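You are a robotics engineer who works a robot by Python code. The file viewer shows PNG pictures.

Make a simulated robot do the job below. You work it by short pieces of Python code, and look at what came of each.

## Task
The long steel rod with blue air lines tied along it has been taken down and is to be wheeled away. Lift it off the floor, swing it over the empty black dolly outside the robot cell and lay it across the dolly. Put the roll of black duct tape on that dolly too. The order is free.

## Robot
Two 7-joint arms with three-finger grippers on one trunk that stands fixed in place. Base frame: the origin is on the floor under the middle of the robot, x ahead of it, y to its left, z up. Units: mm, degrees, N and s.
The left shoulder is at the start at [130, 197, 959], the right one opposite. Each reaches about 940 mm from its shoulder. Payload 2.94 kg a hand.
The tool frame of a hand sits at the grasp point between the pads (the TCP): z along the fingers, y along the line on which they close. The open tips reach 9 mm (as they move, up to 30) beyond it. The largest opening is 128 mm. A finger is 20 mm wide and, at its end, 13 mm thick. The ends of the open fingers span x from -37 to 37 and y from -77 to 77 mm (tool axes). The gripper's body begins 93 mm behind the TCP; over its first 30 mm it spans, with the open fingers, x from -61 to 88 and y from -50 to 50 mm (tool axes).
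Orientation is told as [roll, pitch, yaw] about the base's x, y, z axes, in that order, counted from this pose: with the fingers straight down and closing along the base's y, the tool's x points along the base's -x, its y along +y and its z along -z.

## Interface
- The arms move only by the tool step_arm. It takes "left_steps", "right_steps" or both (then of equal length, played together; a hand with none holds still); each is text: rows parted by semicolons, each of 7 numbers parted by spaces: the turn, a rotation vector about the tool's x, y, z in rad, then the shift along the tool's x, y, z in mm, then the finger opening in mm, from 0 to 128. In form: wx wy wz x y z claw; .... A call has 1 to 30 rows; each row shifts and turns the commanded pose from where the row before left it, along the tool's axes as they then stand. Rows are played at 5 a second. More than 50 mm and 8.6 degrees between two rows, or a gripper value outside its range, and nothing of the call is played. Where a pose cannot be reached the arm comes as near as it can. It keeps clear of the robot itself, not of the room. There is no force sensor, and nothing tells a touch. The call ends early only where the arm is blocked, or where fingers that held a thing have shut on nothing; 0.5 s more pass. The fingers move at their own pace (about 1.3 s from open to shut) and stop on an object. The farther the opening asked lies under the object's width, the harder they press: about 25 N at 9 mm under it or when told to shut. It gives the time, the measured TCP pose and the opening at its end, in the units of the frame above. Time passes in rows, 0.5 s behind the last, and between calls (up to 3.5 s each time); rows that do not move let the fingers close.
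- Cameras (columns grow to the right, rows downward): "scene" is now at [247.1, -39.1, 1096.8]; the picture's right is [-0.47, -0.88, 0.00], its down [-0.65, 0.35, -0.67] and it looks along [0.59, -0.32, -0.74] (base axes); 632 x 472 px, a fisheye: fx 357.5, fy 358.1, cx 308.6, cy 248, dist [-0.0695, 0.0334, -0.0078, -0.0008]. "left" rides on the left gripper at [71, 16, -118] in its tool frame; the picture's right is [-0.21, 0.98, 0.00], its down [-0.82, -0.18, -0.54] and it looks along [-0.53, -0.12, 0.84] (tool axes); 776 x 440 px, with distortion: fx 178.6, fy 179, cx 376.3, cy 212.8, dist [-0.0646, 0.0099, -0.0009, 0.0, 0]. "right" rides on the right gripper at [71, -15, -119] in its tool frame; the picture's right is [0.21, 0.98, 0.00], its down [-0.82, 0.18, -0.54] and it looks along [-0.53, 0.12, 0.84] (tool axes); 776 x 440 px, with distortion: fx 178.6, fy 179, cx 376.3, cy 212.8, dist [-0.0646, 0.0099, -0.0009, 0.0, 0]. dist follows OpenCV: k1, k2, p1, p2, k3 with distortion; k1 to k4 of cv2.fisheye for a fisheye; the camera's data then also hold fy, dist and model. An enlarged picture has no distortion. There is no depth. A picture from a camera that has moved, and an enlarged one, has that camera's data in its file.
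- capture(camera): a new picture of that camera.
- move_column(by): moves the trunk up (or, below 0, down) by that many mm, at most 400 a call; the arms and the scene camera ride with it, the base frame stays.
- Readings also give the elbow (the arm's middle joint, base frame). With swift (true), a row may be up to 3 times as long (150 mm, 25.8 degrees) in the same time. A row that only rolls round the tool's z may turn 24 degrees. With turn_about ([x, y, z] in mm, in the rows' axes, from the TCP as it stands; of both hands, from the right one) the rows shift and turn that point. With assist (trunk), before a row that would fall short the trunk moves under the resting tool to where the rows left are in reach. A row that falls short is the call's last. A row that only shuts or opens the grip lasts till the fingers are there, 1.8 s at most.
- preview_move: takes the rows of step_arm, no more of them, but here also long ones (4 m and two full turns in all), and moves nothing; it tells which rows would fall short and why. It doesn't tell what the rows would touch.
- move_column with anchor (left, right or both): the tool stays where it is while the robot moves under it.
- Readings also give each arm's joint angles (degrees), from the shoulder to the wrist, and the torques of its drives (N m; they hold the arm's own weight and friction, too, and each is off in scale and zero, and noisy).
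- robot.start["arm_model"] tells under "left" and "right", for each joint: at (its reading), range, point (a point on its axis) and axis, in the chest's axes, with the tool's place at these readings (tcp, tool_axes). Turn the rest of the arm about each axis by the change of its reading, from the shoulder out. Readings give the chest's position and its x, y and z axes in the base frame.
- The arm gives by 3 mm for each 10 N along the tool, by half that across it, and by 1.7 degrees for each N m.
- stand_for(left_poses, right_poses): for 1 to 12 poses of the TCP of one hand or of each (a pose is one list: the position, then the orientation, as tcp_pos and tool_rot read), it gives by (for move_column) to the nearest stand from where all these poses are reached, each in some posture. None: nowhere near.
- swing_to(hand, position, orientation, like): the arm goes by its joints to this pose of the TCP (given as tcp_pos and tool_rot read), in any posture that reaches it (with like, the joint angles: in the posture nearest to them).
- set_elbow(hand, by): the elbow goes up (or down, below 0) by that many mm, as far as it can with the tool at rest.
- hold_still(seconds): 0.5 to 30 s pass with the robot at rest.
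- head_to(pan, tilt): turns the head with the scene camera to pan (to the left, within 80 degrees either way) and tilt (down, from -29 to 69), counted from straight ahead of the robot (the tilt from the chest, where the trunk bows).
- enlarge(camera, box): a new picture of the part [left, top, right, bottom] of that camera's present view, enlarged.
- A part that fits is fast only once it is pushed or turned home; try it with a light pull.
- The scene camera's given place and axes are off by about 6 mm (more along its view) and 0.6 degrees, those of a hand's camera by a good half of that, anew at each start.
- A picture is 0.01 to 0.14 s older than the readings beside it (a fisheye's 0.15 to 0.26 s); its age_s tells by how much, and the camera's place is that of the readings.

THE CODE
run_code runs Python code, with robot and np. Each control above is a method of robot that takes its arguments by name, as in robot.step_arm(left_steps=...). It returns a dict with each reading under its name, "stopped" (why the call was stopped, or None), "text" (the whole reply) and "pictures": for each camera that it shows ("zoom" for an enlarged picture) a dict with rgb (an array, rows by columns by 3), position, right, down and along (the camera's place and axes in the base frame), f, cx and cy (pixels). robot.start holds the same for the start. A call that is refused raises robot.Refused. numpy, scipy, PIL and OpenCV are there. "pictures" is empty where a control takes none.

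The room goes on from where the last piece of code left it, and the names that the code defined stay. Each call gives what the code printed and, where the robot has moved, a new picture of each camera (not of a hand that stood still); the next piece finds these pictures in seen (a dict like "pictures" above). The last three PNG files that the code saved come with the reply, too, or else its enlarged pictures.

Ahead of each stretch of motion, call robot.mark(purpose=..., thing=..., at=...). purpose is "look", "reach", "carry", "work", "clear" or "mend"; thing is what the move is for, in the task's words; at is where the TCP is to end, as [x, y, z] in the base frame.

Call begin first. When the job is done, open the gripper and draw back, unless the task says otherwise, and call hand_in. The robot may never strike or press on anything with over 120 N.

Request:
begin()

```text
The code runs in /workdir/runs/start0.
time: 0.0
left_tcp_pos: [412.2, 2.5, 385.9]
left_tool_rot: [0.0, -0.1, 0.0]
left_gripper_width: 128.0
left_joint angles: [35.3, -3.0, -16.8, 104.1, -8.9, -99.6, 24.4]
left_joint torques: [7.64, -5.32, -1.64, 8.87, -0.09, -0.1, -0.04]
left_elbow: [106.5, 145.3, 598.1]
right_tcp_pos: [291.1, -292.7, 356.3]
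right_tool_rot: [0.0, 0.0, 0.0]
right_gripper_width: 128.0
right_joint angles: [7.7, 18.3, 6.0, 117.5, 17.2, -84.7, 5.3]
right_joint torques: [-2.99, 4.5, 2.75, 7.26, 0.18, -0.03, 0.11]
right_elbow: [-37.1, -314.8, 656.3]
trunk travel left (down, up): [-180.0, 367.0]
chest position: [102.1, -0.6, 976.7]
chest axes: [[0.7569, 0.0, -0.6535], [0.0, 1.0, 0.0], [0.6535, 0.0, 0.7569]]
head pan, tilt: [-28.1, 47.7]
at 0 s; pictures: scene, right, left
```

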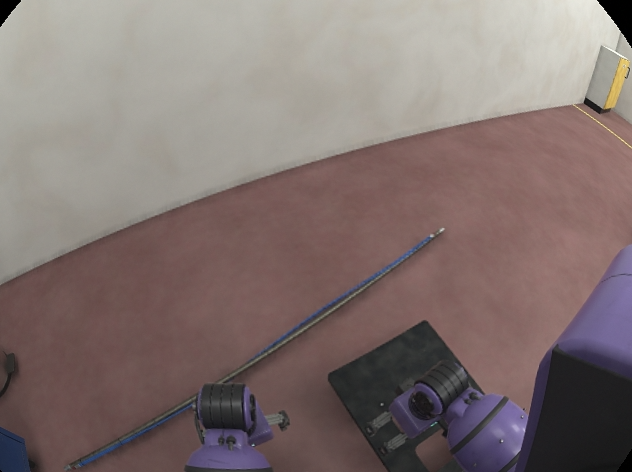

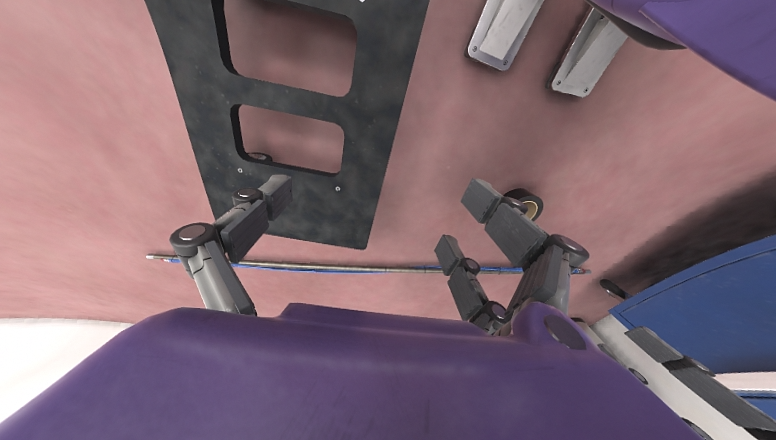

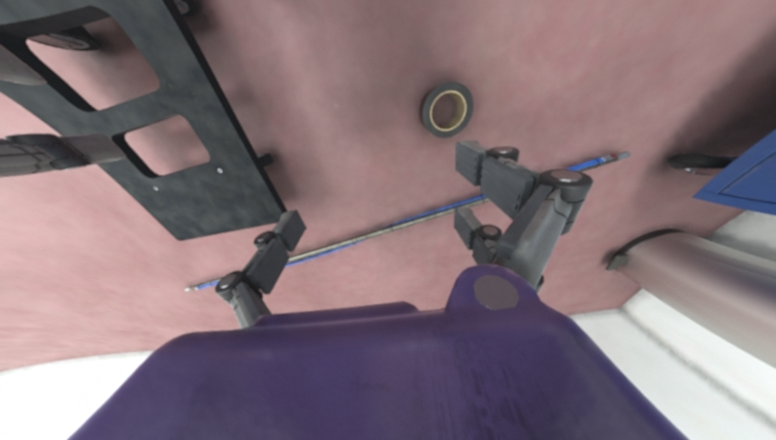

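```python
import json
s=robot.start
print(s.keys())
for k,v in s.items():
    if k not in('pictures',): print(k,v)
for c,p in s['pictures'].items():
    print(c,{k:(v if k!='rgb' else v.shape) for k,v in p.items()})
```

```text
dict_keys(['stopped', 'text', 'time', 'left_tcp_pos', 'left_tool_rot', 'left_gripper_width', 'left_joint angles', 'left_joint torques', 'left_elbow', 'right_tcp_pos', 'right_tool_rot', 'right_gripper_width', 'right_joint angles', 'right_joint torques', 'right_elbow', 'trunk travel left (down, up)', 'chest position', 'chest axes', 'head pan, tilt', 'pictures', 'arm_model'])
stopped None
text time: 0.0
left_tcp_pos: [412.2, 2.5, 385.9]
left_tool_rot: [0.0, -0.1, 0.0]
left_gripper_width: 128.0
left_joint angles: [35.3, -3.0, -16.8, 104.1, -8.9, -99.6, 24.4]
left_joint torques: [7.64, -5.32, -1.64, 8.87, -0.09, -0.1, -0.04]
left_elbow: [106.5, 145.3, 598.1]
right_tcp_pos: [291.1, -292.7, 356.3]
right_tool_rot: [0.0, 0.0, 0.0]
right_gripper_width: 128.0
right_joint angles: [7.7, 18.3, 6.0, 117.5, 17.2, -84.7, 5.3]
right_joint torques: [-2.99, 4.5, 2.75, 7.26, 0.18, -0.03, 0.11]
right_elbow: [-37.1, -314.8, 656.3]
trunk travel left (down, up): [-180.0, 367.0]
chest position: [102.1, -0.6, 976.7]
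chest axes: [[0.7569, 0.0, -0.6535], [0.0, 1.0, 0.0], [0.6535, 0.0, 0.7569]]
head pan, tilt: [-28.1, 47.7]
time 0.0
left_tcp_pos [412.2, 2.5, 385.9]
left_tool_rot [0.0, -0.1, 0.0]
left_gripper_width 128.0
left_joint angles [35.3, -3.0, -16.8, 104.1, -8.9, -99.6, 24.4]
left_joint torques [7.64, -5.32, -1.64, 8.87, -0.09, -0.1, -0.04]
left_elbow [106.5, 145.3, 598.1]
right_tcp_pos [291.1, -292.7, 356.3]
right_tool_rot [0.0, 0.0, 0.0]
right_gripper_width 128.0
right_joint angles [7.7, 18.3, 6.0, 117.5, 17.2, -84.7, 5.3]
right_joint torques [-2.99, 4.5, 2.75, 7.26, 0.18, -0.03, 0.11]
right_elbow [-37.1, -314.8, 656.3]
trunk travel left (down, up) [-180.0, 367.0]
chest position [102.1, -0.6, 976.7]
chest axes [[0.7569, 0.0, -0.6535], [0.0, 1.0, 0.0], [0.6535, 0.0, 0.7569]]
head pan, tilt [-28.1, 47.7]
arm_model {'left': {'at': [35.31, -3.02, -16.78, 104.07, -8.89, -99.63, 24.43], 'range': [[-66.0, 170.0], [-23.0, 147.0], [-147.0, 147.0], [2.0, 144.0], [-164.0, 164.0], [-115.0, 115.0], [-172.0, 172.0]], 'point': [[20.0, 125.6, 0.0], [32.5, 197.4, 3.8], [91.7, 186.1, -87.3], [252.5, 145.7, -283.2], [335.8, 95.3, -227.8], [466.0, 2.2, -64.9], [502.0, 2.2, -106.5]], 'axis': [[0.0, -0.9553, -0.2955], [0.8161, -0.1708, 0.5521], [-0.5424, 0.1036, 0.8337], [-0.4267, -0.8888, -0.1671], [-0.5701, 0.4078, -0.7132], [-0.3131, -0.9104, -0.2704], [-0.6535, -0.0001, 0.757]], 'slides': [False, False, False, False, False, False, False], 'tcp': [621.5, 2.2, -245.0], 'tool_axes': [[-0.757, 0.0, -0.6535], [0.0, 1.0, 0.0001], [0.6535, 0.0001, -0.757]]}, 'right': {'at': [7.75, 18.31, 5.98, 117.53, 17.23, -84.69, 5.25], 'range': [[-66.0, 170.0], [-23.0, 147.0], [-147.0, 147.0], [2.0, 144.0], [-164.0, 164.0], [-115.0, 115.0], [-172.0, 172.0]], 'point': [[20.0, -125.6, 0.0], [22.9, -198.5, 0.2], [37.6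, -232.5, -102.5], [102.8, -313.7, -337.2], [208.0, -313.4, -298.9], [393.4, -292.5, -167.0], [429.3, -292.6, -208.6]], 'axis': [[0.0, -0.9553, 0.2955], [-0.9909, -0.0398, -0.1288], [0.1348, -0.3114, -0.9407], [-0.1058, -0.9484, 0.2988], [0.8114, 0.0913, 0.5773], [0.0692, -0.9958, 0.0604], [0.653, -0.0006, -0.7573]], 'slides': [False, False, False, False, False, False, False], 'tcp': [548.8, -292.7, -347.2], 'tool_axes': [[-0.7573, -0.0003, -0.653], [0.0002, 1.0, -0.0006], [0.653, -0.0006, -0.7573]]}}
scene {'position': array([ 247.1,  -39.1, 1096.8]), 'right': array([-0.4714, -0.8819,  0.    ]), 'down': array([-0.6527,  0.3488, -0.6726]), 'along': array([ 0.5932, -0.317 , -0.74  ]), 'f': 357.5, 'cx': 308.6, 'cy': 248.0, 'fy': 358.1, 'dist': array([-0.0695,  0.0334, -0.0078, -0.0008]), 'model': 'fisheye', 'age_s': 0.204, 'rgb': (472, 632, 3)}
right {'position': array([ 220.9, -308.2,  473.4]), 'right': array([-2.144e-01,  9.767e-01,  5.000e-04]), 'down': array([0.822 , 0.1801, 0.5403]), 'along': array([ 0.5276,  0.1161, -0.8415]), 'f': 178.6, 'cx': 376.3, 'cy': 212.8, 'fy': 179.0, 'dist': array([-0.0646,  0.0099, -0.0009,  0.    ,  0.    ]), 'model': 'radial', 'age_s': 0.044, 'rgb': (440, 776, 3)}
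left {'position': array([343.2,  17.7, 504.8]), 'right': array([2.151e-01, 9.766e-01, 7.000e-04]), 'down': array([ 0.8208, -0.1812,  0.5418]), 'along': array([ 0.5292, -0.116 , -0.8405]), 'f': 178.6, 'cx': 376.3, 'cy': 212.8, 'fy': 179.0, 'dist': array([-0.0646,  0.0099, -0.0009,  0.    ,  0.    ]), 'model': 'radial', 'age_s': 0.047, 'rgb': (440, 776, 3)}
at 0 s; pictures: none, as the robot has not moved
```

```python
import cv2
from PIL import Image, ImageDraw
from scipy.spatial.transform import Rotation as R
def Kof(p): return np.array([[p['f'],0,p['cx']],[0,p.get('fy',p['f']),p['cy']],[0,0,1.]])
def ray(p,uv):
    uv=np.array(uv,float).reshape(-1,1,2)
    K=Kof(p); m=p.get('model'); d=p.get('dist')
    if d is None: 
        n=(uv[:,0]-[K[0,2],K[1,2]])/[K[0,0],K[1,1]]
    elif m=='fisheye':
        n=cv2.fisheye.undistortPoints(uv,K,np.array(d,float).reshape(4,1))[:,0]
    else:
        n=cv2.undistortPointsIter(uv,K,np.array(d,float),None,None,(cv2.TERM_CRITERIA_COUNT|cv2.TERM_CRITERIA_EPS,200,1e-9))[:,0]
    v=n[:,0:1]*p['right']+n[:,1:2]*p['down']+p['along']
    return v/np.linalg.norm(v,axis=1,keepdims=True)
def bp(p,uv,z=0):
    v=ray(p,uv); o=np.array(p['position'])
    t=(z-o[2])/v[:,2]
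    return o+v*t[:,None]
def proj(p,X):
    X=np.array(X,float).reshape(-1,3)-p['position']
    c=np.stack([X@p['right'],X@p['down'],X@p['along']],1)
    K=Kof(p); m=p.get('model'); d=p.get('dist')
    if d is None:
        return c[:,:2]/c[:,2:]*[K[0,0],K[1,1]]+[K[0,2],K[1,2]]
    if m=='fisheye':
        return cv2.fisheye.projectPoints(c.reshape(-1,1,3),np.zeros(3),np.zeros(3),K,np.array(d,float).reshape(4,1))[0][:,0]
    return cv2.projectPoints(c,np.zeros(3),np.zeros(3),K,np.array(d,float))[0][:,0]
def tri(obs):
    A=np.zeros((3,3));b=np.zeros(3)
    for p,uv in obs:
        v=ray(p,uv)[0];M=np.eye(3)-np.outer(v,v);A+=M;b+=M@p['position']
    X=np.linalg.solve(A,b)
    res=[np.linalg.norm(np.cross(X-p['position'],ray(p,uv)[0])) for p,uv in obs]
    return X,res
def save(p,name,scale=1,box=None):
    im=Image.fromarray(p['rgb'] if isinstance(p,dict) else p)
    if box: im=im.crop(box)
    if scale!=1: im=im.resize((int(im.width*scale),int(im.height*scale)),Image.BICUBIC)
    im.save(name)
np.set_printoptions(precision=1,suppress=True)
P0=robot.start['pictures']
S0,L0,R0=P0['scene'],P0['left'],P0['right']
print('rod scene',bp(S0,[[444,230],[68,468],[300,328]],10))
print('rod left',bp(L0,[[186,290],[629,155]],10))
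print('rod right',bp(R0,[[147,257],[590,271]],10))
print(tri([(S0,[444,230]),(L0,[186,290]),(R0,[147,257])]))
print(tri([(S0,[66,469]),(L0,[629,155]),(R0,[590,271])]))
print('dolly corner',tri([(S0,[328,374]),(R0,[367,249])]))
print('dolly corner',tri([(S0,[426,320]),(L0,[180,240])]))
print('tape',bp(L0,[[447,110]],48),bp(R0,[[523,207]],48))
save(S0,'s.png',2);save(L0,'l.png',2);save(R0,'r.png',2)
```

```text
rod scene [[  923.7 -1105.3    10. ]
 [  614.    692.1    10. ]
 [  801.7  -301.6    10. ]]
rod left [[  904.1 -1101.9    10. ]
 [  618.8   729.2    10. ]]
rod right [[  925.8 -1119.5    10. ]
 [  607.9   735.8    10. ]]
(array([  913.7, -1104.3,    13.4]), [np.float64(7.9898885627541745), np.float64(9.352818026399351), np.float64(4.6075368342069325)])
(array([599.9, 689.7,  33.1]), [np.float64(5.350550624220548), np.float64(5.465114425187331), np.float64(9.344560771393496)])
dolly corner (array([ 560.2, -265.7,  127.7]), [np.float64(7.341594115856208), np.float64(7.3415941158560685)])
dolly corner (array([ 558.9, -646.6,  122.1]), [np.float64(6.567343505720395), np.float64(6.567343505720332)])
tape [[395. 171.  48.]] [[377.6 161.1  48. ]]
at 0 s; pictures: s.png, l.png, r.png
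```

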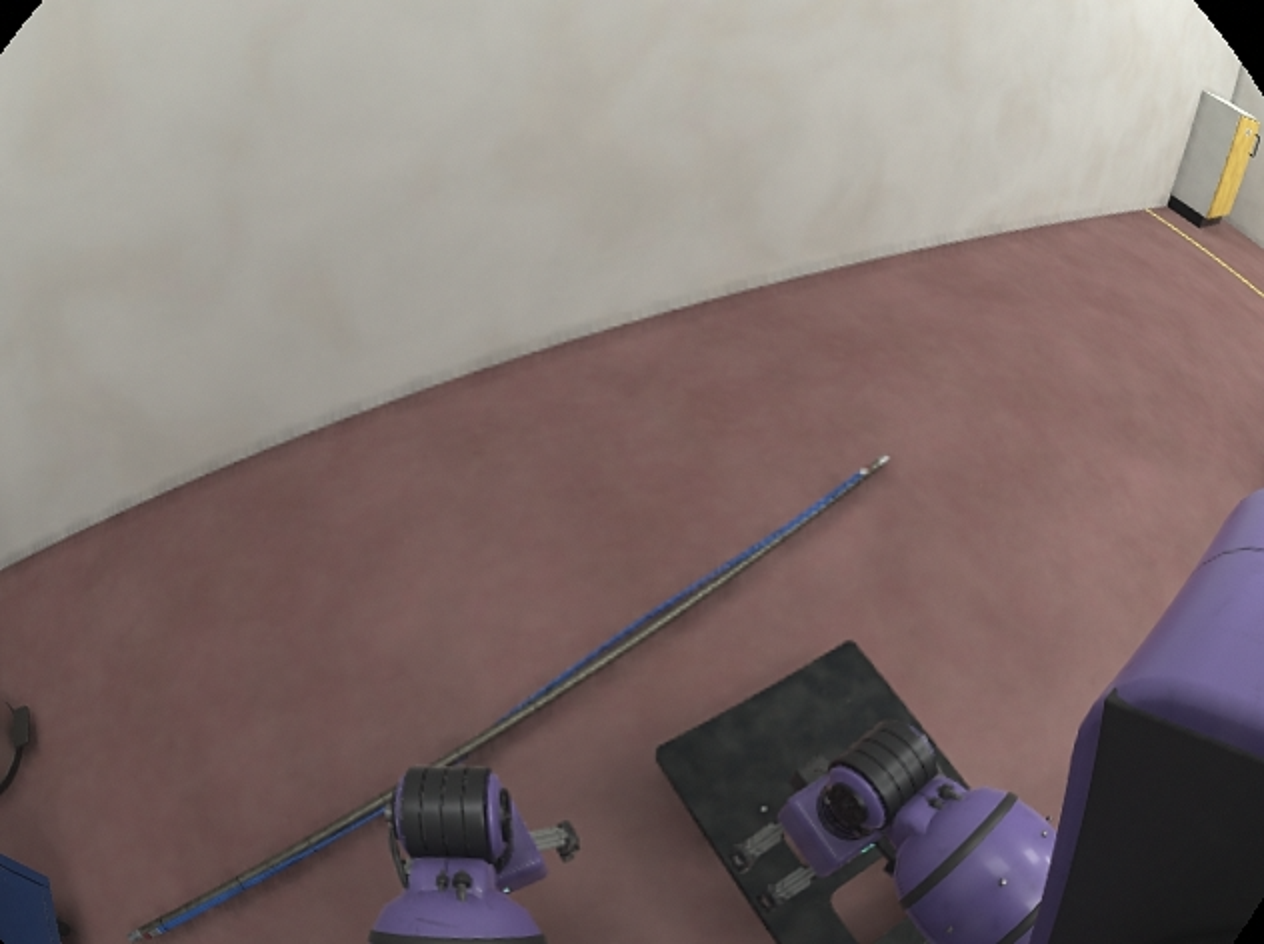

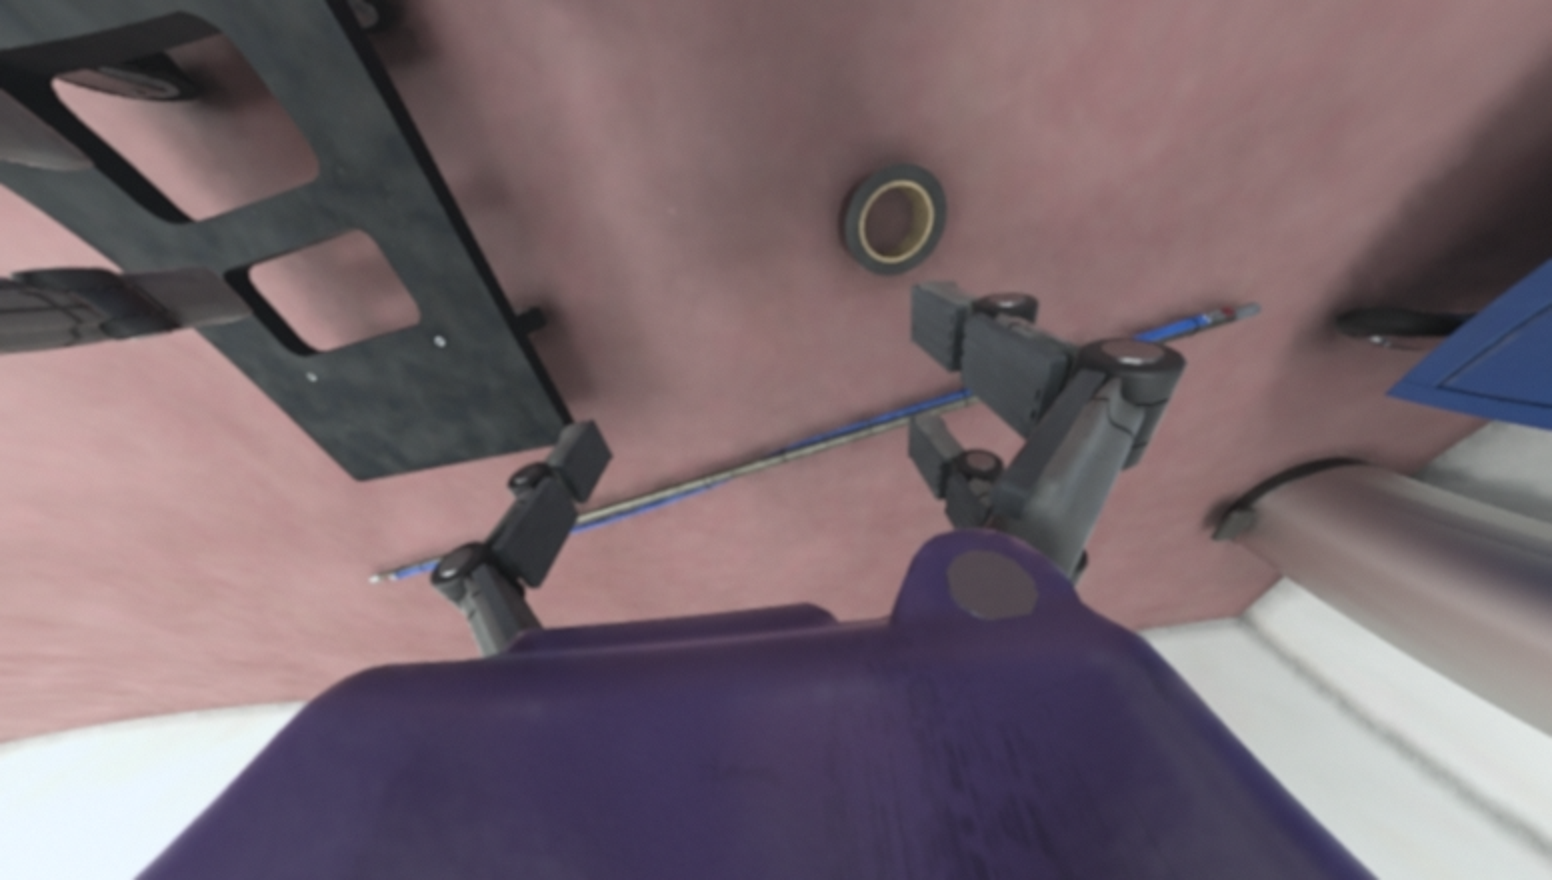

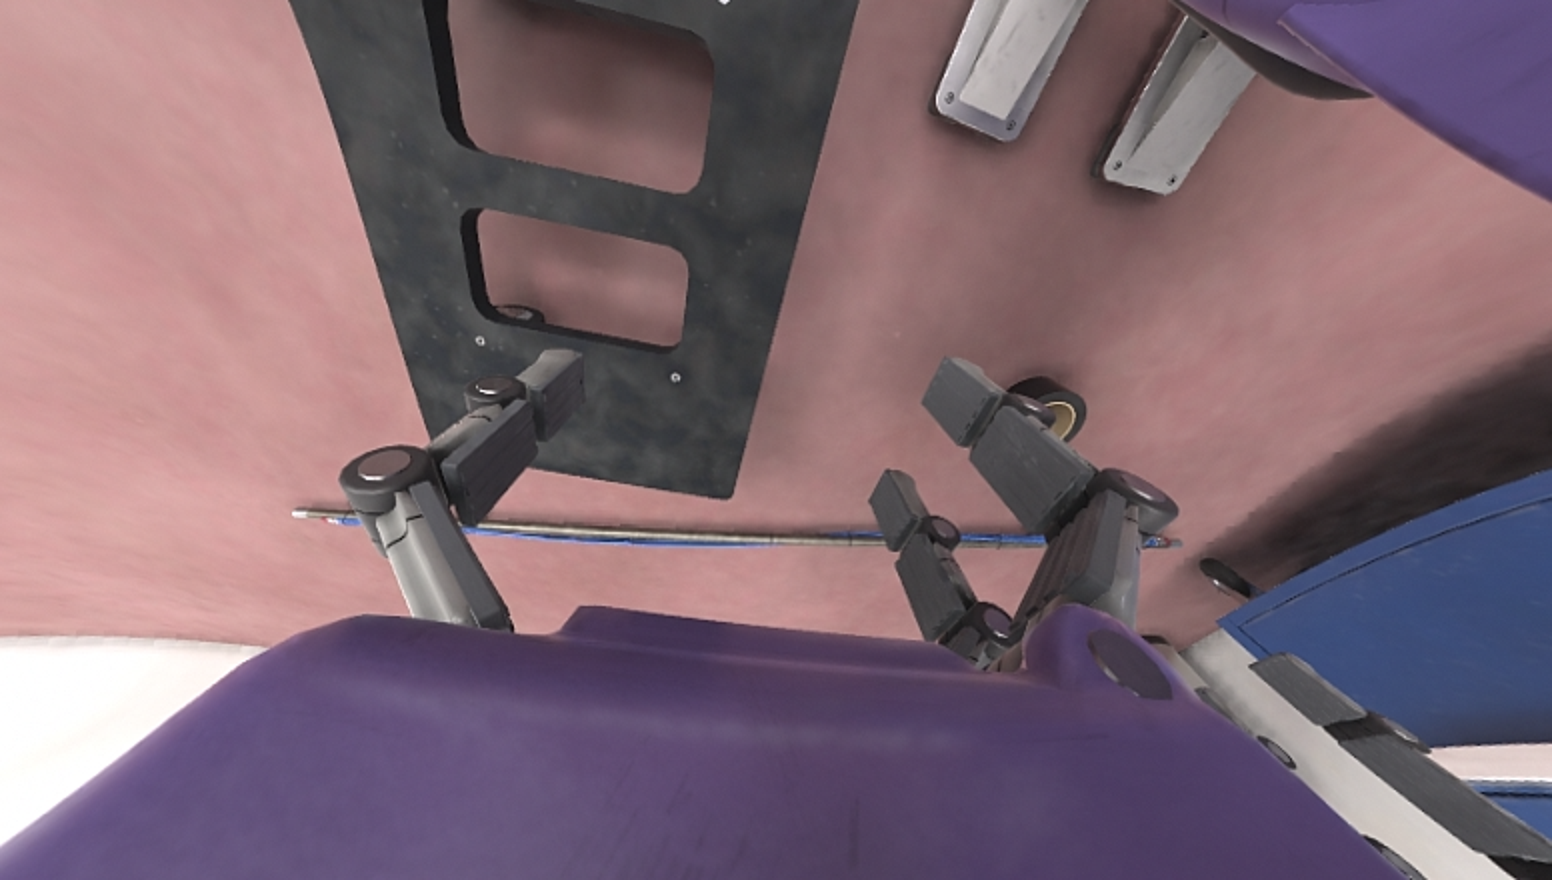

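```python
Z={}
def zoom(cam,box,name):
    p=robot.enlarge(camera=cam,box=box)['pictures']['zoom']; Z[name]=p; save(p,name+'.png'); return p
p=zoom('scene',[220,290,340,390],'z1')
print({k:(v if k!='rgb' else v.shape) for k,v in p.items()})
p=zoom('scene',[370,205,470,285],'z2')
p=zoom('left',[540,120,660,200],'z3')
```

```text
{'position': array([ 247.1,  -39.1, 1096.8]), 'right': array([-0.5, -0.9,  0. ]), 'down': array([-0.7,  0.3, -0.7]), 'along': array([ 0.6, -0.3, -0.7]), 'f': 1725.1, 'cx': 469.2, 'cy': -161.7, 'age_s': 0.204, 'rgb': (632, 632, 3)}
at 0 s; pictures: z1.png, z2.png, z3.png
```

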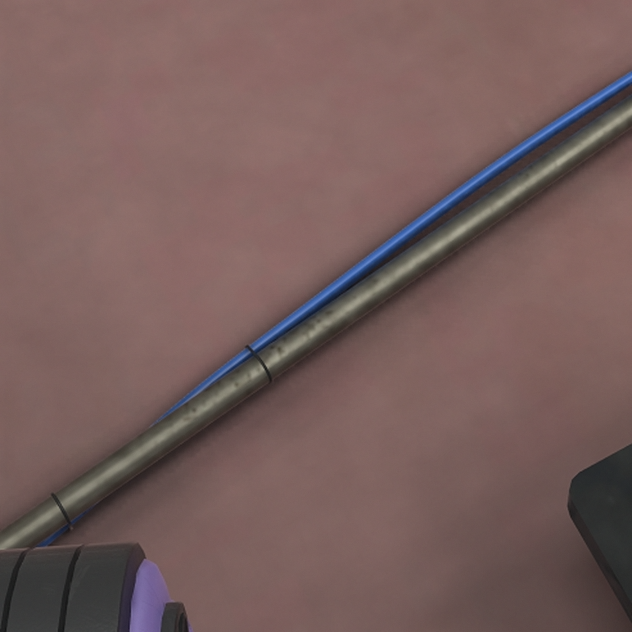

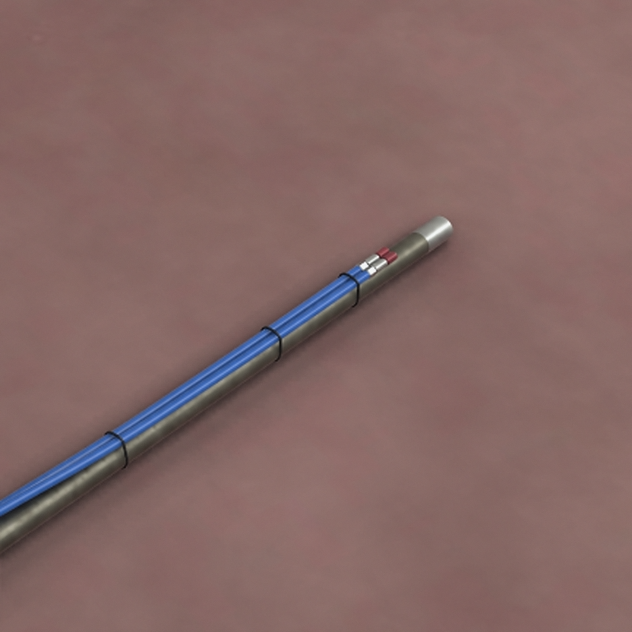

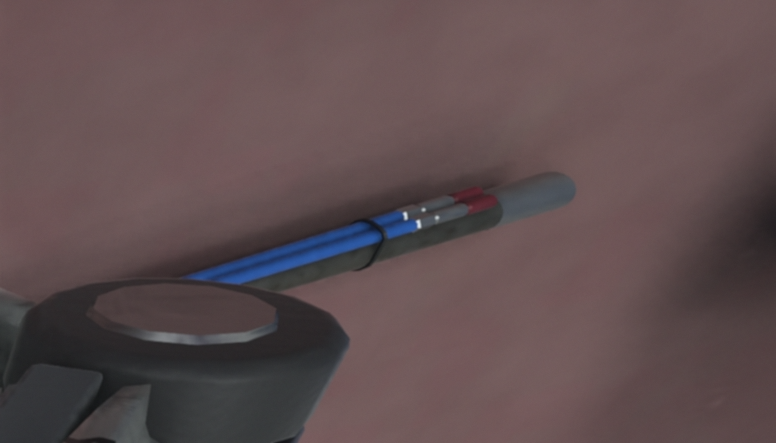

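```python
p=zoom('left',[400,70,500,150],'z4')
p=zoom('right',[140,0,440,260],'z5')
def ortho(p,z,x0,x1,y0,y1,res=2.0):
    xs=np.arange(x1,x0,-res); ys=np.arange(y1,y0,-res)
    X,Y=np.meshgrid(xs,ys,indexing='ij')
    P=np.stack([X,Y,np.full_like(X,z)],-1).reshape(-1,3)
    uv=proj(p,P).astype(np.float32)
    d=(P-p['position']); c=d@p['along']/np.linalg.norm(d,axis=1)
    uv[c<0.3]=-10
    uv=uv.reshape(len(xs),len(ys),2)
    im=cv2.remap(np.ascontiguousarray(p['rgb']),uv[...,0],uv[...,1],cv2.INTER_CUBIC)
    return im
def grid(im,x0,x1,y0,y1,res=2.0,step=100):
    im=im.copy(); ov=im.copy()
    for x in np.arange(np.ceil(x0/step)*step,x1+1,step):
        r=int(round((x1-x)/res)); cv2.line(ov,(0,r),(im.shape[1],r),(255,255,0),1)
    for y in np.arange(np.ceil(y0/step)*step,y1+1,step):
        c=int(round((y1-y)/res)); cv2.line(ov,(c,0),(c,im.shape[0]),(255,255,0),1)
    im=cv2.addWeighted(im,.7,ov,.3,0)
    for x in np.arange(np.ceil(x0/step)*step,x1+1,step):
        r=int(round((x1-x)/res)); cv2.putText(im,str(int(x)),(2,r-2),0,0.4,(255,255,255),1)
    for y in np.arange(np.ceil(y0/step)*step,y1+1,step):
        c=int(round((y1-y)/res)); cv2.putText(im,str(int(y)),(c+2,12),0,0.4,(255,255,255),1)
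    return im
B=(-300,1000,-900,400)
save(grid(ortho(R0,125,*B,res=1.5),*B,res=1.5),'o1.png')
```

```text
at 0 s; pictures: z4.png, z5.png, o1.png
```

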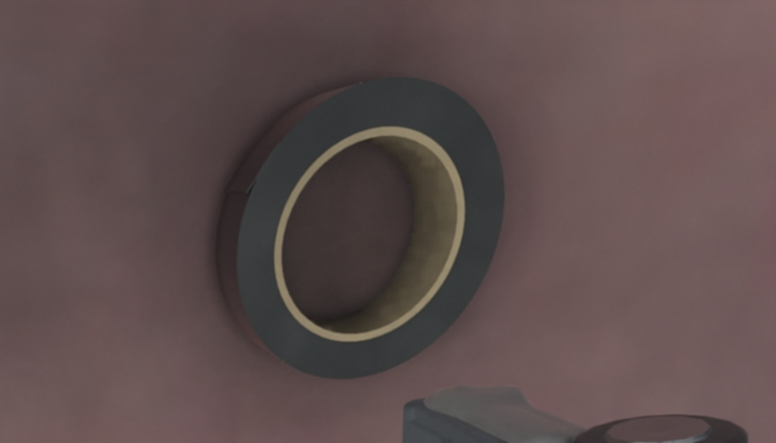

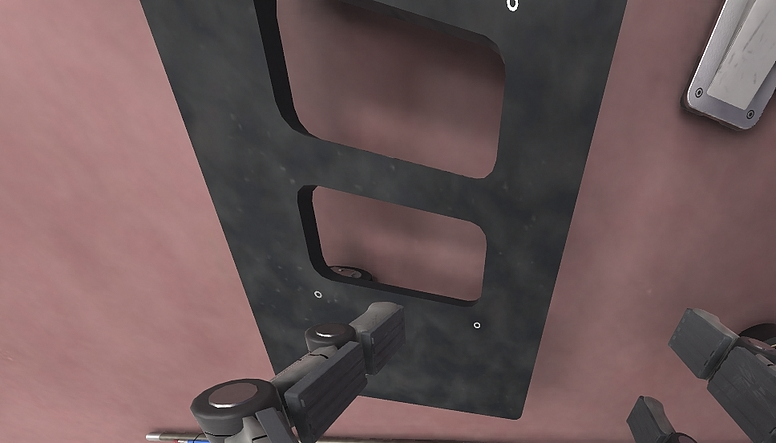

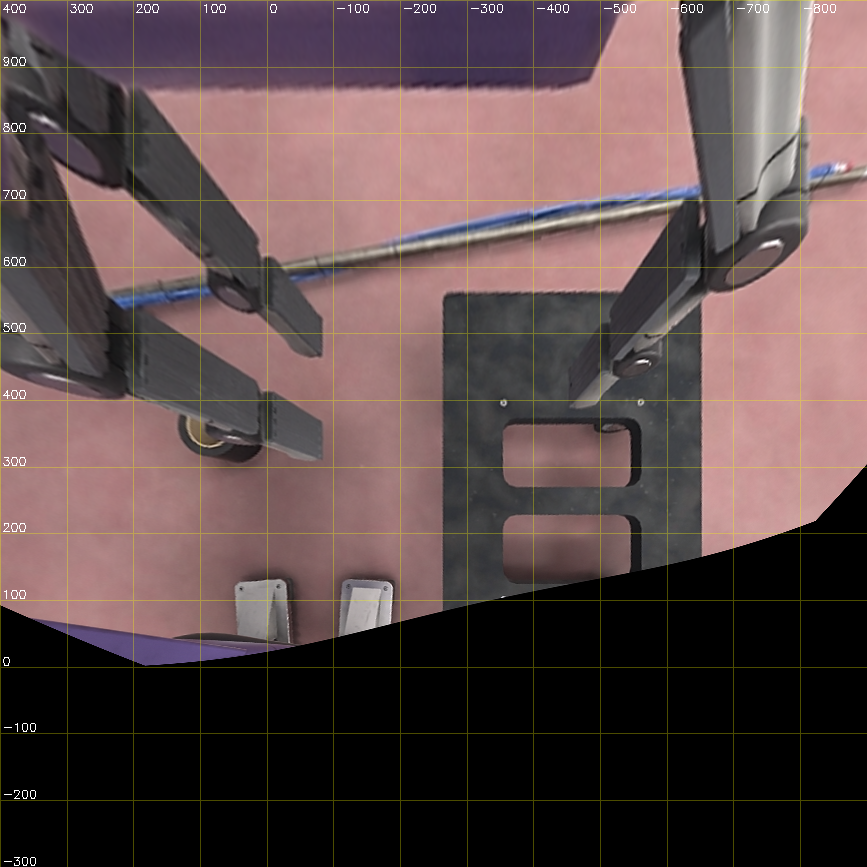

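```python
robot.mark(purpose="look",thing="black dolly and the room round it",at=[291,-293,356])
r=robot.head_to(pan=-75,tilt=50)
print(r['text'])
S1=robot.capture(camera='scene')['pictures']['scene']
save(S1,'s1.png',2)
```

```text
time: 2.1
left_tcp_pos: [412.2, 2.5, 385.9]
left_tool_rot: [0.0, -0.1, 0.0]
left_gripper_width: 128.0
left_joint angles: [35.3, -3.0, -16.8, 104.1, -8.9, -99.6, 24.4]
left_joint torques: [7.9, -5.66, -1.49, 9.04, -0.09, -0.1, -0.12]
left_elbow: [106.5, 145.3, 598.1]
right_tcp_pos: [291.1, -292.7, 356.3]
right_tool_rot: [0.0, 0.0, 0.0]
right_gripper_width: 128.0
right_joint angles: [7.7, 18.3, 6.0, 117.5, 17.2, -84.7, 5.3]
right_joint torques: [-3.2, 4.44, 2.64, 7.04, 0.17, 0.0, 0.12]
right_elbow: [-37.1, -314.8, 656.3]
trunk travel left (down, up): [-180.0, 367.0]
chest position: [102.1, -0.6, 976.7]
chest axes: [[0.7569, 0.0, -0.6535], [0.0, 1.0, 0.0], [0.6535, 0.0, 0.7569]]
head pan, tilt: [-75.1, 49.9]
at 2 s; pictures: scene, s1.png
```

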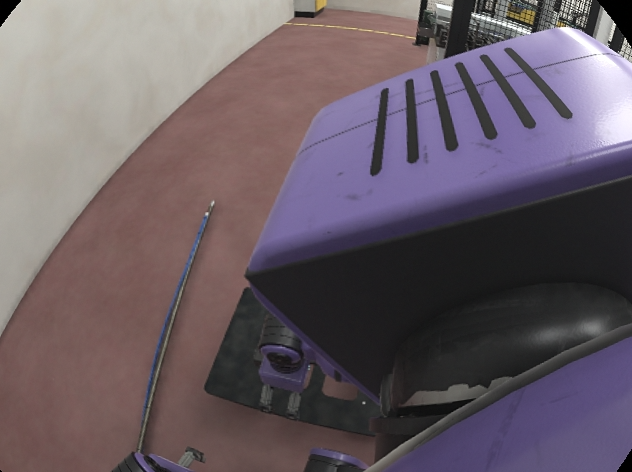

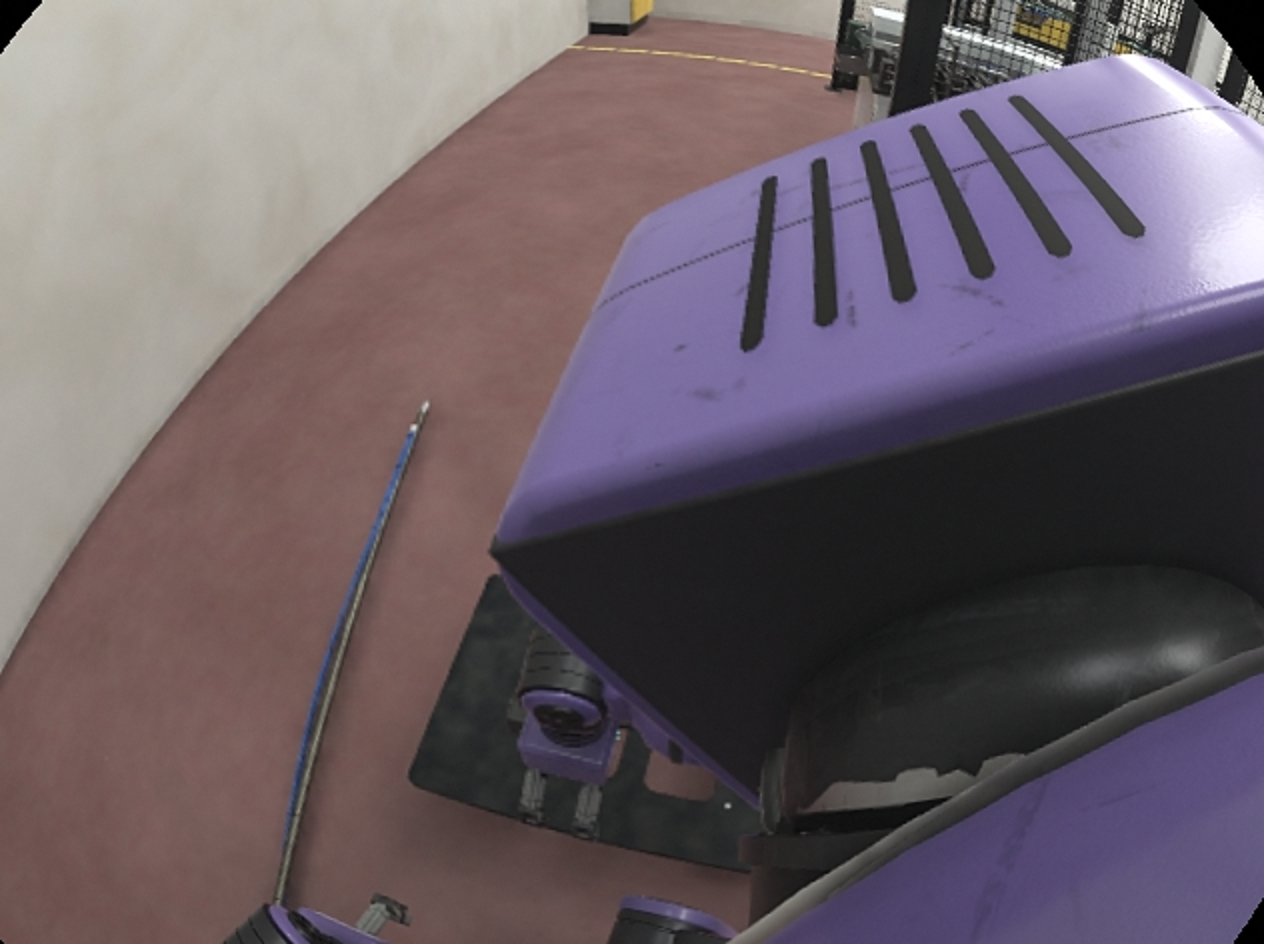

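```python
B=(-600,1800,-3200,1400)
a=grid(ortho(S0,0,*B,res=4),*B,res=4,step=200)
b=grid(ortho(S1,0,*B,res=4),*B,res=4,step=200)
c=grid(ortho(R0,0,*B,res=4),*B,res=4,step=200)
save(a,'a.png');save(b,'b.png');save(c,'c.png')
print({k:(v if k!='rgb' else v.shape) for k,v in S1.items()})
```

```text
{'position': array([ 194.8,  -78.1, 1093.7]), 'right': array([-1. , -0.3,  0. ]), 'down': array([-0.2,  0.7, -0.6]), 'along': array([ 0.2, -0.6, -0.8]), 'f': 357.5, 'cx': 308.6, 'cy': 248.0, 'fy': 358.1, 'dist': array([-0.1,  0. , -0. , -0. ]), 'model': 'fisheye', 'age_s': 0.196, 'rgb': (472, 632, 3)}
at 2 s; pictures: a.png, b.png, c.png
```

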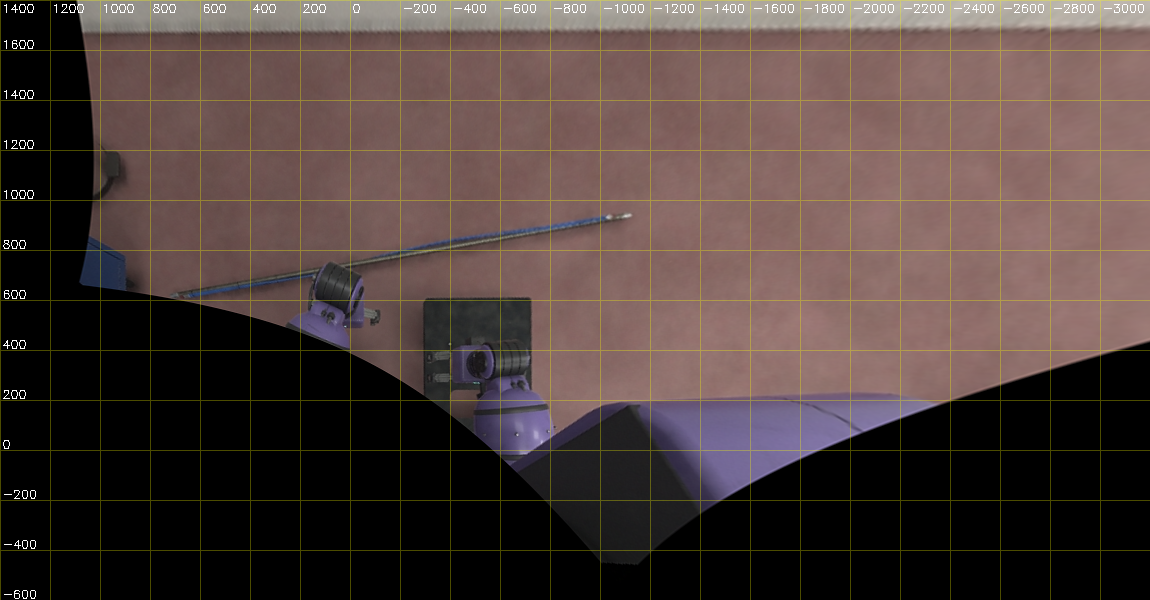

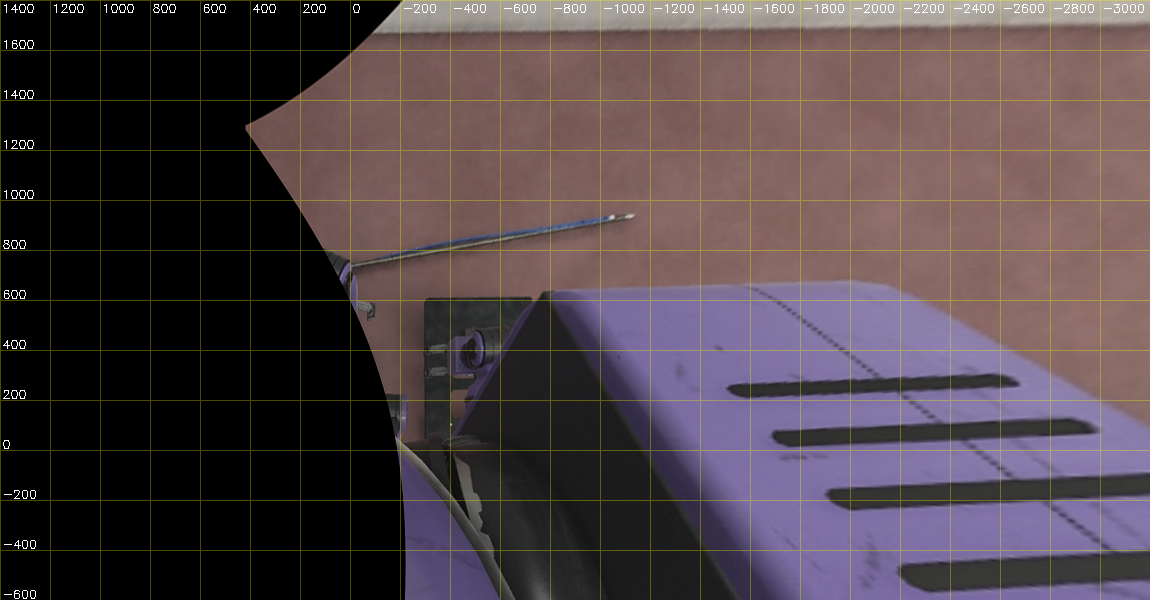

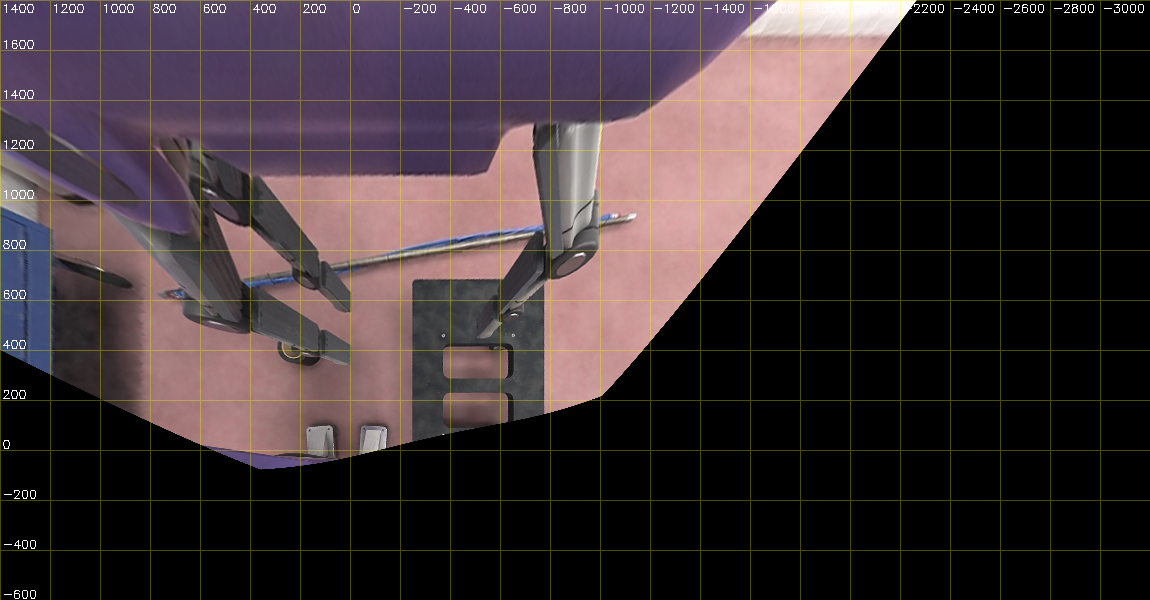

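```python
R00=np.diag([-1.,1,-1])
def rot(rpy): return R.from_euler('xyz',rpy,degrees=True).as_matrix()@R00
def rpy(M): return R.from_matrix(M@R00.T).as_euler('xyz',degrees=True)
# tape
p=Z['z4']
inner=[[275,255],[390,127],[465,207],[349,341],[300,181],[440,275]]
outer=[[237,257],[400,77],[504,198],[340,378],[290,125],[465,300]]
def circ(P):
    A=np.c_[2*P[:,:2],np.ones(len(P))];b=(P[:,:2]**2).sum(1);s=np.linalg.lstsq(A,b,rcond=None)[0]
    r=np.sqrt(s[2]+s[0]**2+s[1]**2);return s[:2],r,np.linalg.norm(P[:,:2]-s[:2],axis=1)-r
for h in (40,48,55):
    print(h,circ(bp(p,inner,h)),circ(bp(p,outer,h)))
print('floor inner',circ(bp(p,[[372,140],[405,170],[414,205],[400,260],[360,308],[315,321]],0)))
print('floor outer',bp(p,[[218,250],[228,190],[270,125],[232,320]],0))
print('right end',bp(Z['z2'],[[446,224]],13),'left end',bp(Z['z3'],[[565,186]],13))
print('z1 edges',bp(Z['z1'],[[400,253],[415,278],[600,118],[615,140],[100,469],[115,494]],13))
u=np.array([612-918,732+1110,0.]);u/=np.linalg.norm(u);print(u*100)
C=np.array([765,-189,0.])
for sl,sr in((150,-150),(200,-200),(250,-250)):
  for pit in (0,-10,-20,-30):
    out=[]
    for yl,yr in((99.4,-80.6),(-80.6,99.4)):
        def pose(s,y):
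            M=R.from_rotvec(u*np.radians(pit)).as_matrix()@rot([0,0,y])
            return list(C+u*s+[0,0,31])+list(rpy(M))
        r=robot.stand_for(left_poses=[pose(sl,yl)],right_poses=[pose(sr,yr)])
        out.append(r['text'])
    print(sl,sr,pit,out)
```

```text
40 (array([399.4, 176. ]), np.float64(41.2809131354432), array([-0.1,  0.1,  1.2,  0.9, -0.4, -1.9])) (array([398.9, 175.7]), np.float64(58.50607416784913), array([-0.5, -0.6,  0.9,  0.6,  0.6, -1.1]))
48 (array([398.5, 173.3]), np.float64(40.57039827940482), array([-0.1,  0.1,  1.2,  0.9, -0.3, -1.8])) (array([397.9, 173. ]), np.float64(57.49908493948163), array([-0.5, -0.6,  0.9,  0.6,  0.6, -1.1]))
55 (array([397.6, 170.9]), np.float64(39.94869778037809), array([-0.1,  0.1,  1.2,  0.9, -0.3, -1.8])) (array([397.1, 170.6]), np.float64(56.61796936466241), array([-0.5, -0.6,  0.9,  0.6,  0.6, -1.1]))
floor inner (array([397.6, 172.2]), np.float64(39.20037989984012), array([-0.2,  0.2,  0.3, -0.6,  0.3, -0.1]))
floor outer [[393.2 117.6   0. ]
 [369.1 124.4   0. ]
 [347.8 145.4   0. ]
 [426.2 122.    0. ]]
right end [[  927.5 -1104.2    13. ]] left end [[612.4 721.9  13. ]]
z1 edges [[ 794.2 -276.8   13. ]
 [ 772.3 -277.4   13. ]
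 [ 823.6 -456.9   13. ]
 [ 802.1 -456.8   13. ]
 [ 747.8  -39.9   13. ]
 [ 728.1  -42.7   13. ]]
[-16.4  98.6   0. ]
150 -150 0 ['by: None', 'by: None']
150 -150 -10 ['by: None', 'by: None']
150 -150 -20 ['by: None', 'by: None']
150 -150 -30 ['by: None', 'by: None']
200 -200 0 ['by: None', 'by: None']
200 -200 -10 ['by: None', 'by: None']
200 -200 -20 ['by: None', 'by: None']
200 -200 -30 ['by: None', 'by: None']
250 -250 0 ['by: None', 'by: None']
250 -250 -10 ['by: None', 'by: None']
250 -250 -20 ['by: None', 'by: None']
250 -250 -30 ['by: None', 'by: None']
at 2 s; pictures: scene
```

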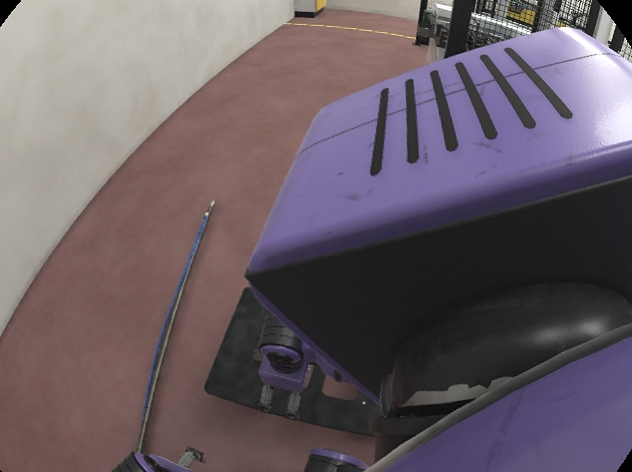

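```python
import time
t0=time.time()
def pose(s,y,pit,z=31):
    M=R.from_rotvec(u*np.radians(pit)).as_matrix()@rot([0,0,y])
    return [float(v) for v in list(C+u*s+[0,0,z])+list(rpy(M))]
for hand,ss in(('right',(-200,-100,0,100,200)),('left',(100,200,300,400,500,600))):
  for s_ in ss:
    out=[]
    for pit in (0,-15,-30,-45):
      for y in (99.4,-80.6):
        r=robot.stand_for(**{hand+'_poses':[pose(s_,y,pit)]})
        out.append(r['by'])
    print(hand,s_,out,round(time.time()-t0))
```

```text
right -200 [None, None, None, None, None, None, None, None] 1
right -100 [None, None, None, None, None, None, None, None] 2
right 0 [None, None, None, None, None, None, None, None] 3
right 100 [None, None, None, None, None, None, None, None] 4
right 200 [None, None, None, None, None, None, None, None] 5
left 100 [None, None, None, None, None, None, None, None] 6
left 200 [None, None, None, None, None, None, None, None] 7
left 300 [None, None, None, None, None, None, None, None] 8
left 400 [None, None, None, None, None, None, None, None] 9
left 500 [None, None, None, None, None, None, None, None] 10
left 600 [None, None, None, None, None, None, None, None] 11
at 2 s; pictures: scene
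```

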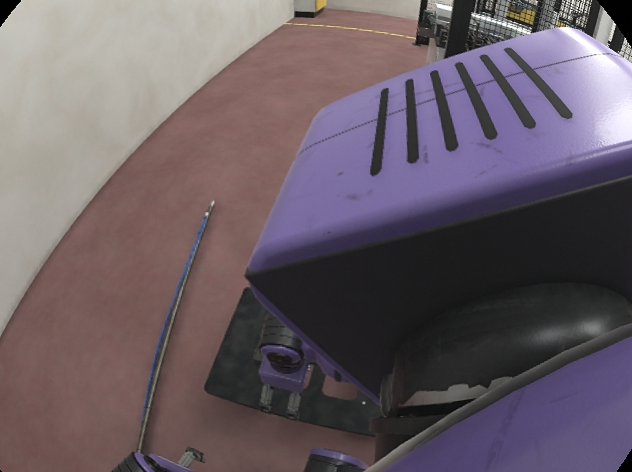

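```python
print(pose(0,99.4,-30), rot(pose(0,99.4,-30)[3:])[:,2]*100)
for z in (31,100,200):
  for pit in (0,-20,-40):
    print(z,pit,[(x,robot.stand_for(right_poses=[[x,-190,z,0,pit,0]])['by']) for x in (300,400,500,550,600,650,700,750,800)])
```

```text
[765.0, -189.0, 31.0, -29.999996117242205, -0.016027512740338583, 99.40429455853942] [ 49.3   8.2 -86.6]
31 0 [(300, -100.0), (400, -100.0), (500, None), (550, None), (600, None), (650, None), (700, None), (750, None), (800, None)]
31 -20 [(300, None), (400, -100.0), (500, -100.0), (550, None), (600, None), (650, None), (700, None), (750, None), (800, None)]
31 -40 [(300, None), (400, None), (500, None), (550, None), (600, None), (650, None), (700, None), (750, None), (800, None)]
100 0 [(300, -100.0), (400, -100.0), (500, -100.0), (550, -100.0), (600, None), (650, None), (700, None), (750, None), (800, None)]
100 -20 [(300, -100.0), (400, -100.0), (500, -100.0), (550, -100.0), (600, -100.0), (650, None), (700, None), (750, None), (800, None)]
100 -40 [(300, -100.0), (400, -100.0), (500, -100.0), (550, -100.0), (600, -100.0), (650, -100.0), (700, None), (750, None), (800, None)]
200 0 [(300, 0.0), (400, -100.0), (500, -100.0), (550, -100.0), (600, -100.0), (650, -100.0), (700, None), (750, None), (800, None)]
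200 -20 [(300, 0.0), (400, -100.0), (500, -100.0), (550, -100.0), (600, -100.0), (650, -100.0), (700, -100.0), (750, None), (800, None)]
200 -40 [(300, -100.0), (400, -100.0), (500, -100.0), (550, -100.0), (600, -100.0), (650, -100.0), (700, -100.0), (750, -100.0), (800, None)]
at 2 s; pictures: scene
```

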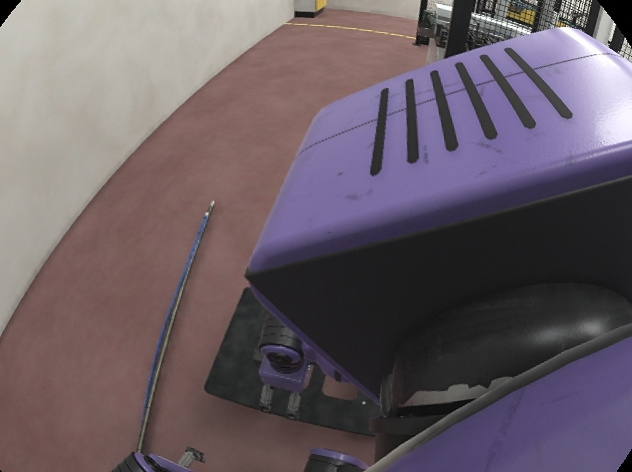

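```python
st=dict(robot.start)
def rows_between(p0,M0,p1,M1,w):
    dv=R.from_matrix(M0.T@M1).as_rotvec(); dp=M0.T@(np.array(p1)-np.array(p0))
    return " ".join(f"{v:.5f}" for v in dv)+" "+" ".join(f"{v:.2f}" for v in dp)+f" {w:.1f}"
for P in (pose(0,99.4,-30),[600,-190,31,0,-20,0],[650,-190,31,0,-25,0],[700,-190,31,0,-25,0]):
    row=rows_between(st['right_tcp_pos'],rot(st['right_tool_rot']),P[:3],rot(P[3:]),128)
    r=robot.preview_move(right_steps=row);print(P,r['text'])
```

```text
[765.0, -189.0, 31.0, -29.999996117242205, -0.016027512740338583, 99.40429455853942] right hand would fall short: row 1 (row 1: the arm is stretched; short by 204.0 mm and 36.0 degrees; no clear posture reaches the last pose from here; with assist the robot looks for a place from which the rows are in reach)
[600, -190, 31, 0, -20, 0] right hand would fall short: row 1 (row 1: the arm is stretched; short by 110.0 mm and 5.0 degrees; the last pose is in reach with the trunk moved by -150.0 mm; with assist the robot looks for a place from which the rows are in reach)
[650, -190, 31, 0, -25, 0] right hand would fall short: row 1 (row 1: the arm is stretched; short by 135.0 mm and 7.0 degrees; the last pose is in reach with the trunk moved by -150.0 mm; with assist the robot looks for a place from which the rows are in reach)
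[700, -190, 31, 0, -25, 0] right hand would fall short: row 1 (row 1: the arm is stretched; short by 166.0 mm and 8.0 degrees; the last pose is in reach with the trunk moved by -150.0 mm; with assist the robot looks for a place from which the rows are in reach)
at 2 s; pictures: scene
```

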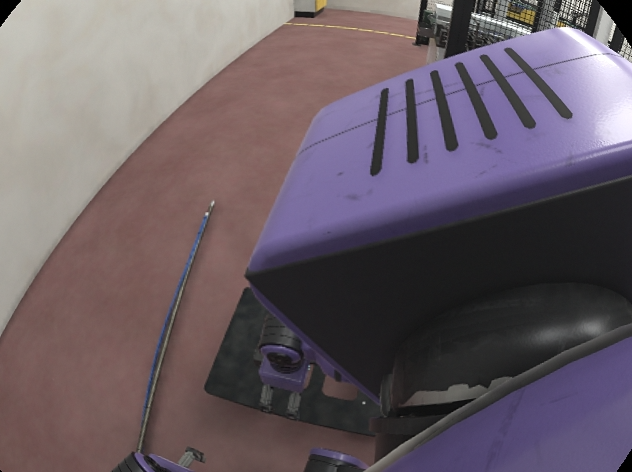

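```python
import re
def pv(hand,P):
    row=rows_between(st[hand+'_tcp_pos'],rot(st[hand+'_tool_rot']),P[:3],rot(P[3:]),128)
    t=robot.preview_move(**{hand+'_steps':row})['text']
    m=re.search(r'trunk moved by (-?[\d.]+)',t)
    return m.group(1) if m else ('no' if 'no clear' in t else t[-150:])
for z in (31,200,400):
  for pit in (0,-15,-30,-45):
    print(z,pit,[(x,pv('right',[x,-190,z,0,pit,0])) for x in (650,700,725,750,775,800,850,900)])
```

```text
31 0 [(650, 'no'), (700, 'no'), (725, 'no'), (750, 'no'), (775, 'no'), (800, 'no'), (850, 'no'), (900, 'no')]
31 -15 [(650, '-150.0'), (700, 'no'), (725, 'no'), (750, 'no'), (775, 'no'), (800, 'no'), (850, 'no'), (900, 'no')]
31 -30 [(650, '-150.0'), (700, '-150.0'), (725, '-150.0'), (750, 'no'), (775, 'no'), (800, 'no'), (850, 'no'), (900, 'no')]
31 -45 [(650, '-150.0'), (700, '-150.0'), (725, 'no'), (750, 'no'), (775, 'no'), (800, 'no'), (850, 'no'), (900, 'no')]
200 0 [(650, '-100.0'), (700, '-150.0'), (725, '-150.0'), (750, '-150.0'), (775, '-150.0'), (800, 'no'), (850, 'no'), (900, 'no')]
200 -15 [(650, 'every row is in reach'), (700, '-100.0'), (725, '-100.0'), (750, '-150.0'), (775, '-150.0'), (800, '-100.0'), (850, 'no'), (900, 'no')]
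200 -30 [(650, 'every row is in reach'), (700, '-100.0'), (725, '-100.0'), (750, '-100.0'), (775, '-150.0'), (800, '-150.0'), (850, '-150.0'), (900, 'no')]
200 -45 [(650, 'every row is in reach'), (700, '-100.0'), (725, '-100.0'), (750, '-100.0'), (775, '-100.0'), (800, '-150.0'), (850, '-100.0'), (900, '-150.0')]
400 0 [(650, 'every row is in reach'), (700, 'every row is in reach'), (725, 'every row is in reach'), (750, 'every row is in reach'), (775, '-100.0'), (800, '-150.0'), (850, 'no'), (900, 'no')]
400 -15 [(650, 'every row is in reach'), (700, 'every row is in reach'), (725, 'every row is in reach'), (750, 'every row is in reach'), (775, 'every row is in reach'), (800, 'every row is in reach'), (850, '-100.0'), (900, 'no')]
400 -30 [(650, 'every row is in reach'), (700, 'every row is in reach'), (725, 'every row is in reach'), (750, 'every row is in reach'), (775, 'every row is in reach'), (800, 'every row is in reach'), (850, 'every row is in reach'), (900, '-100.0')]
400 -45 [(650, 'every row is in reach'), (700, 'every row is in reach'), (725, 'every row is in reach'), (750, 'every row is in reach'), (775, 'every row is in reach'), (800, 'every row is in reach'), (850, 'every row is in reach'), (900, '-100.0')]
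at 2 s; pictures: scene
```

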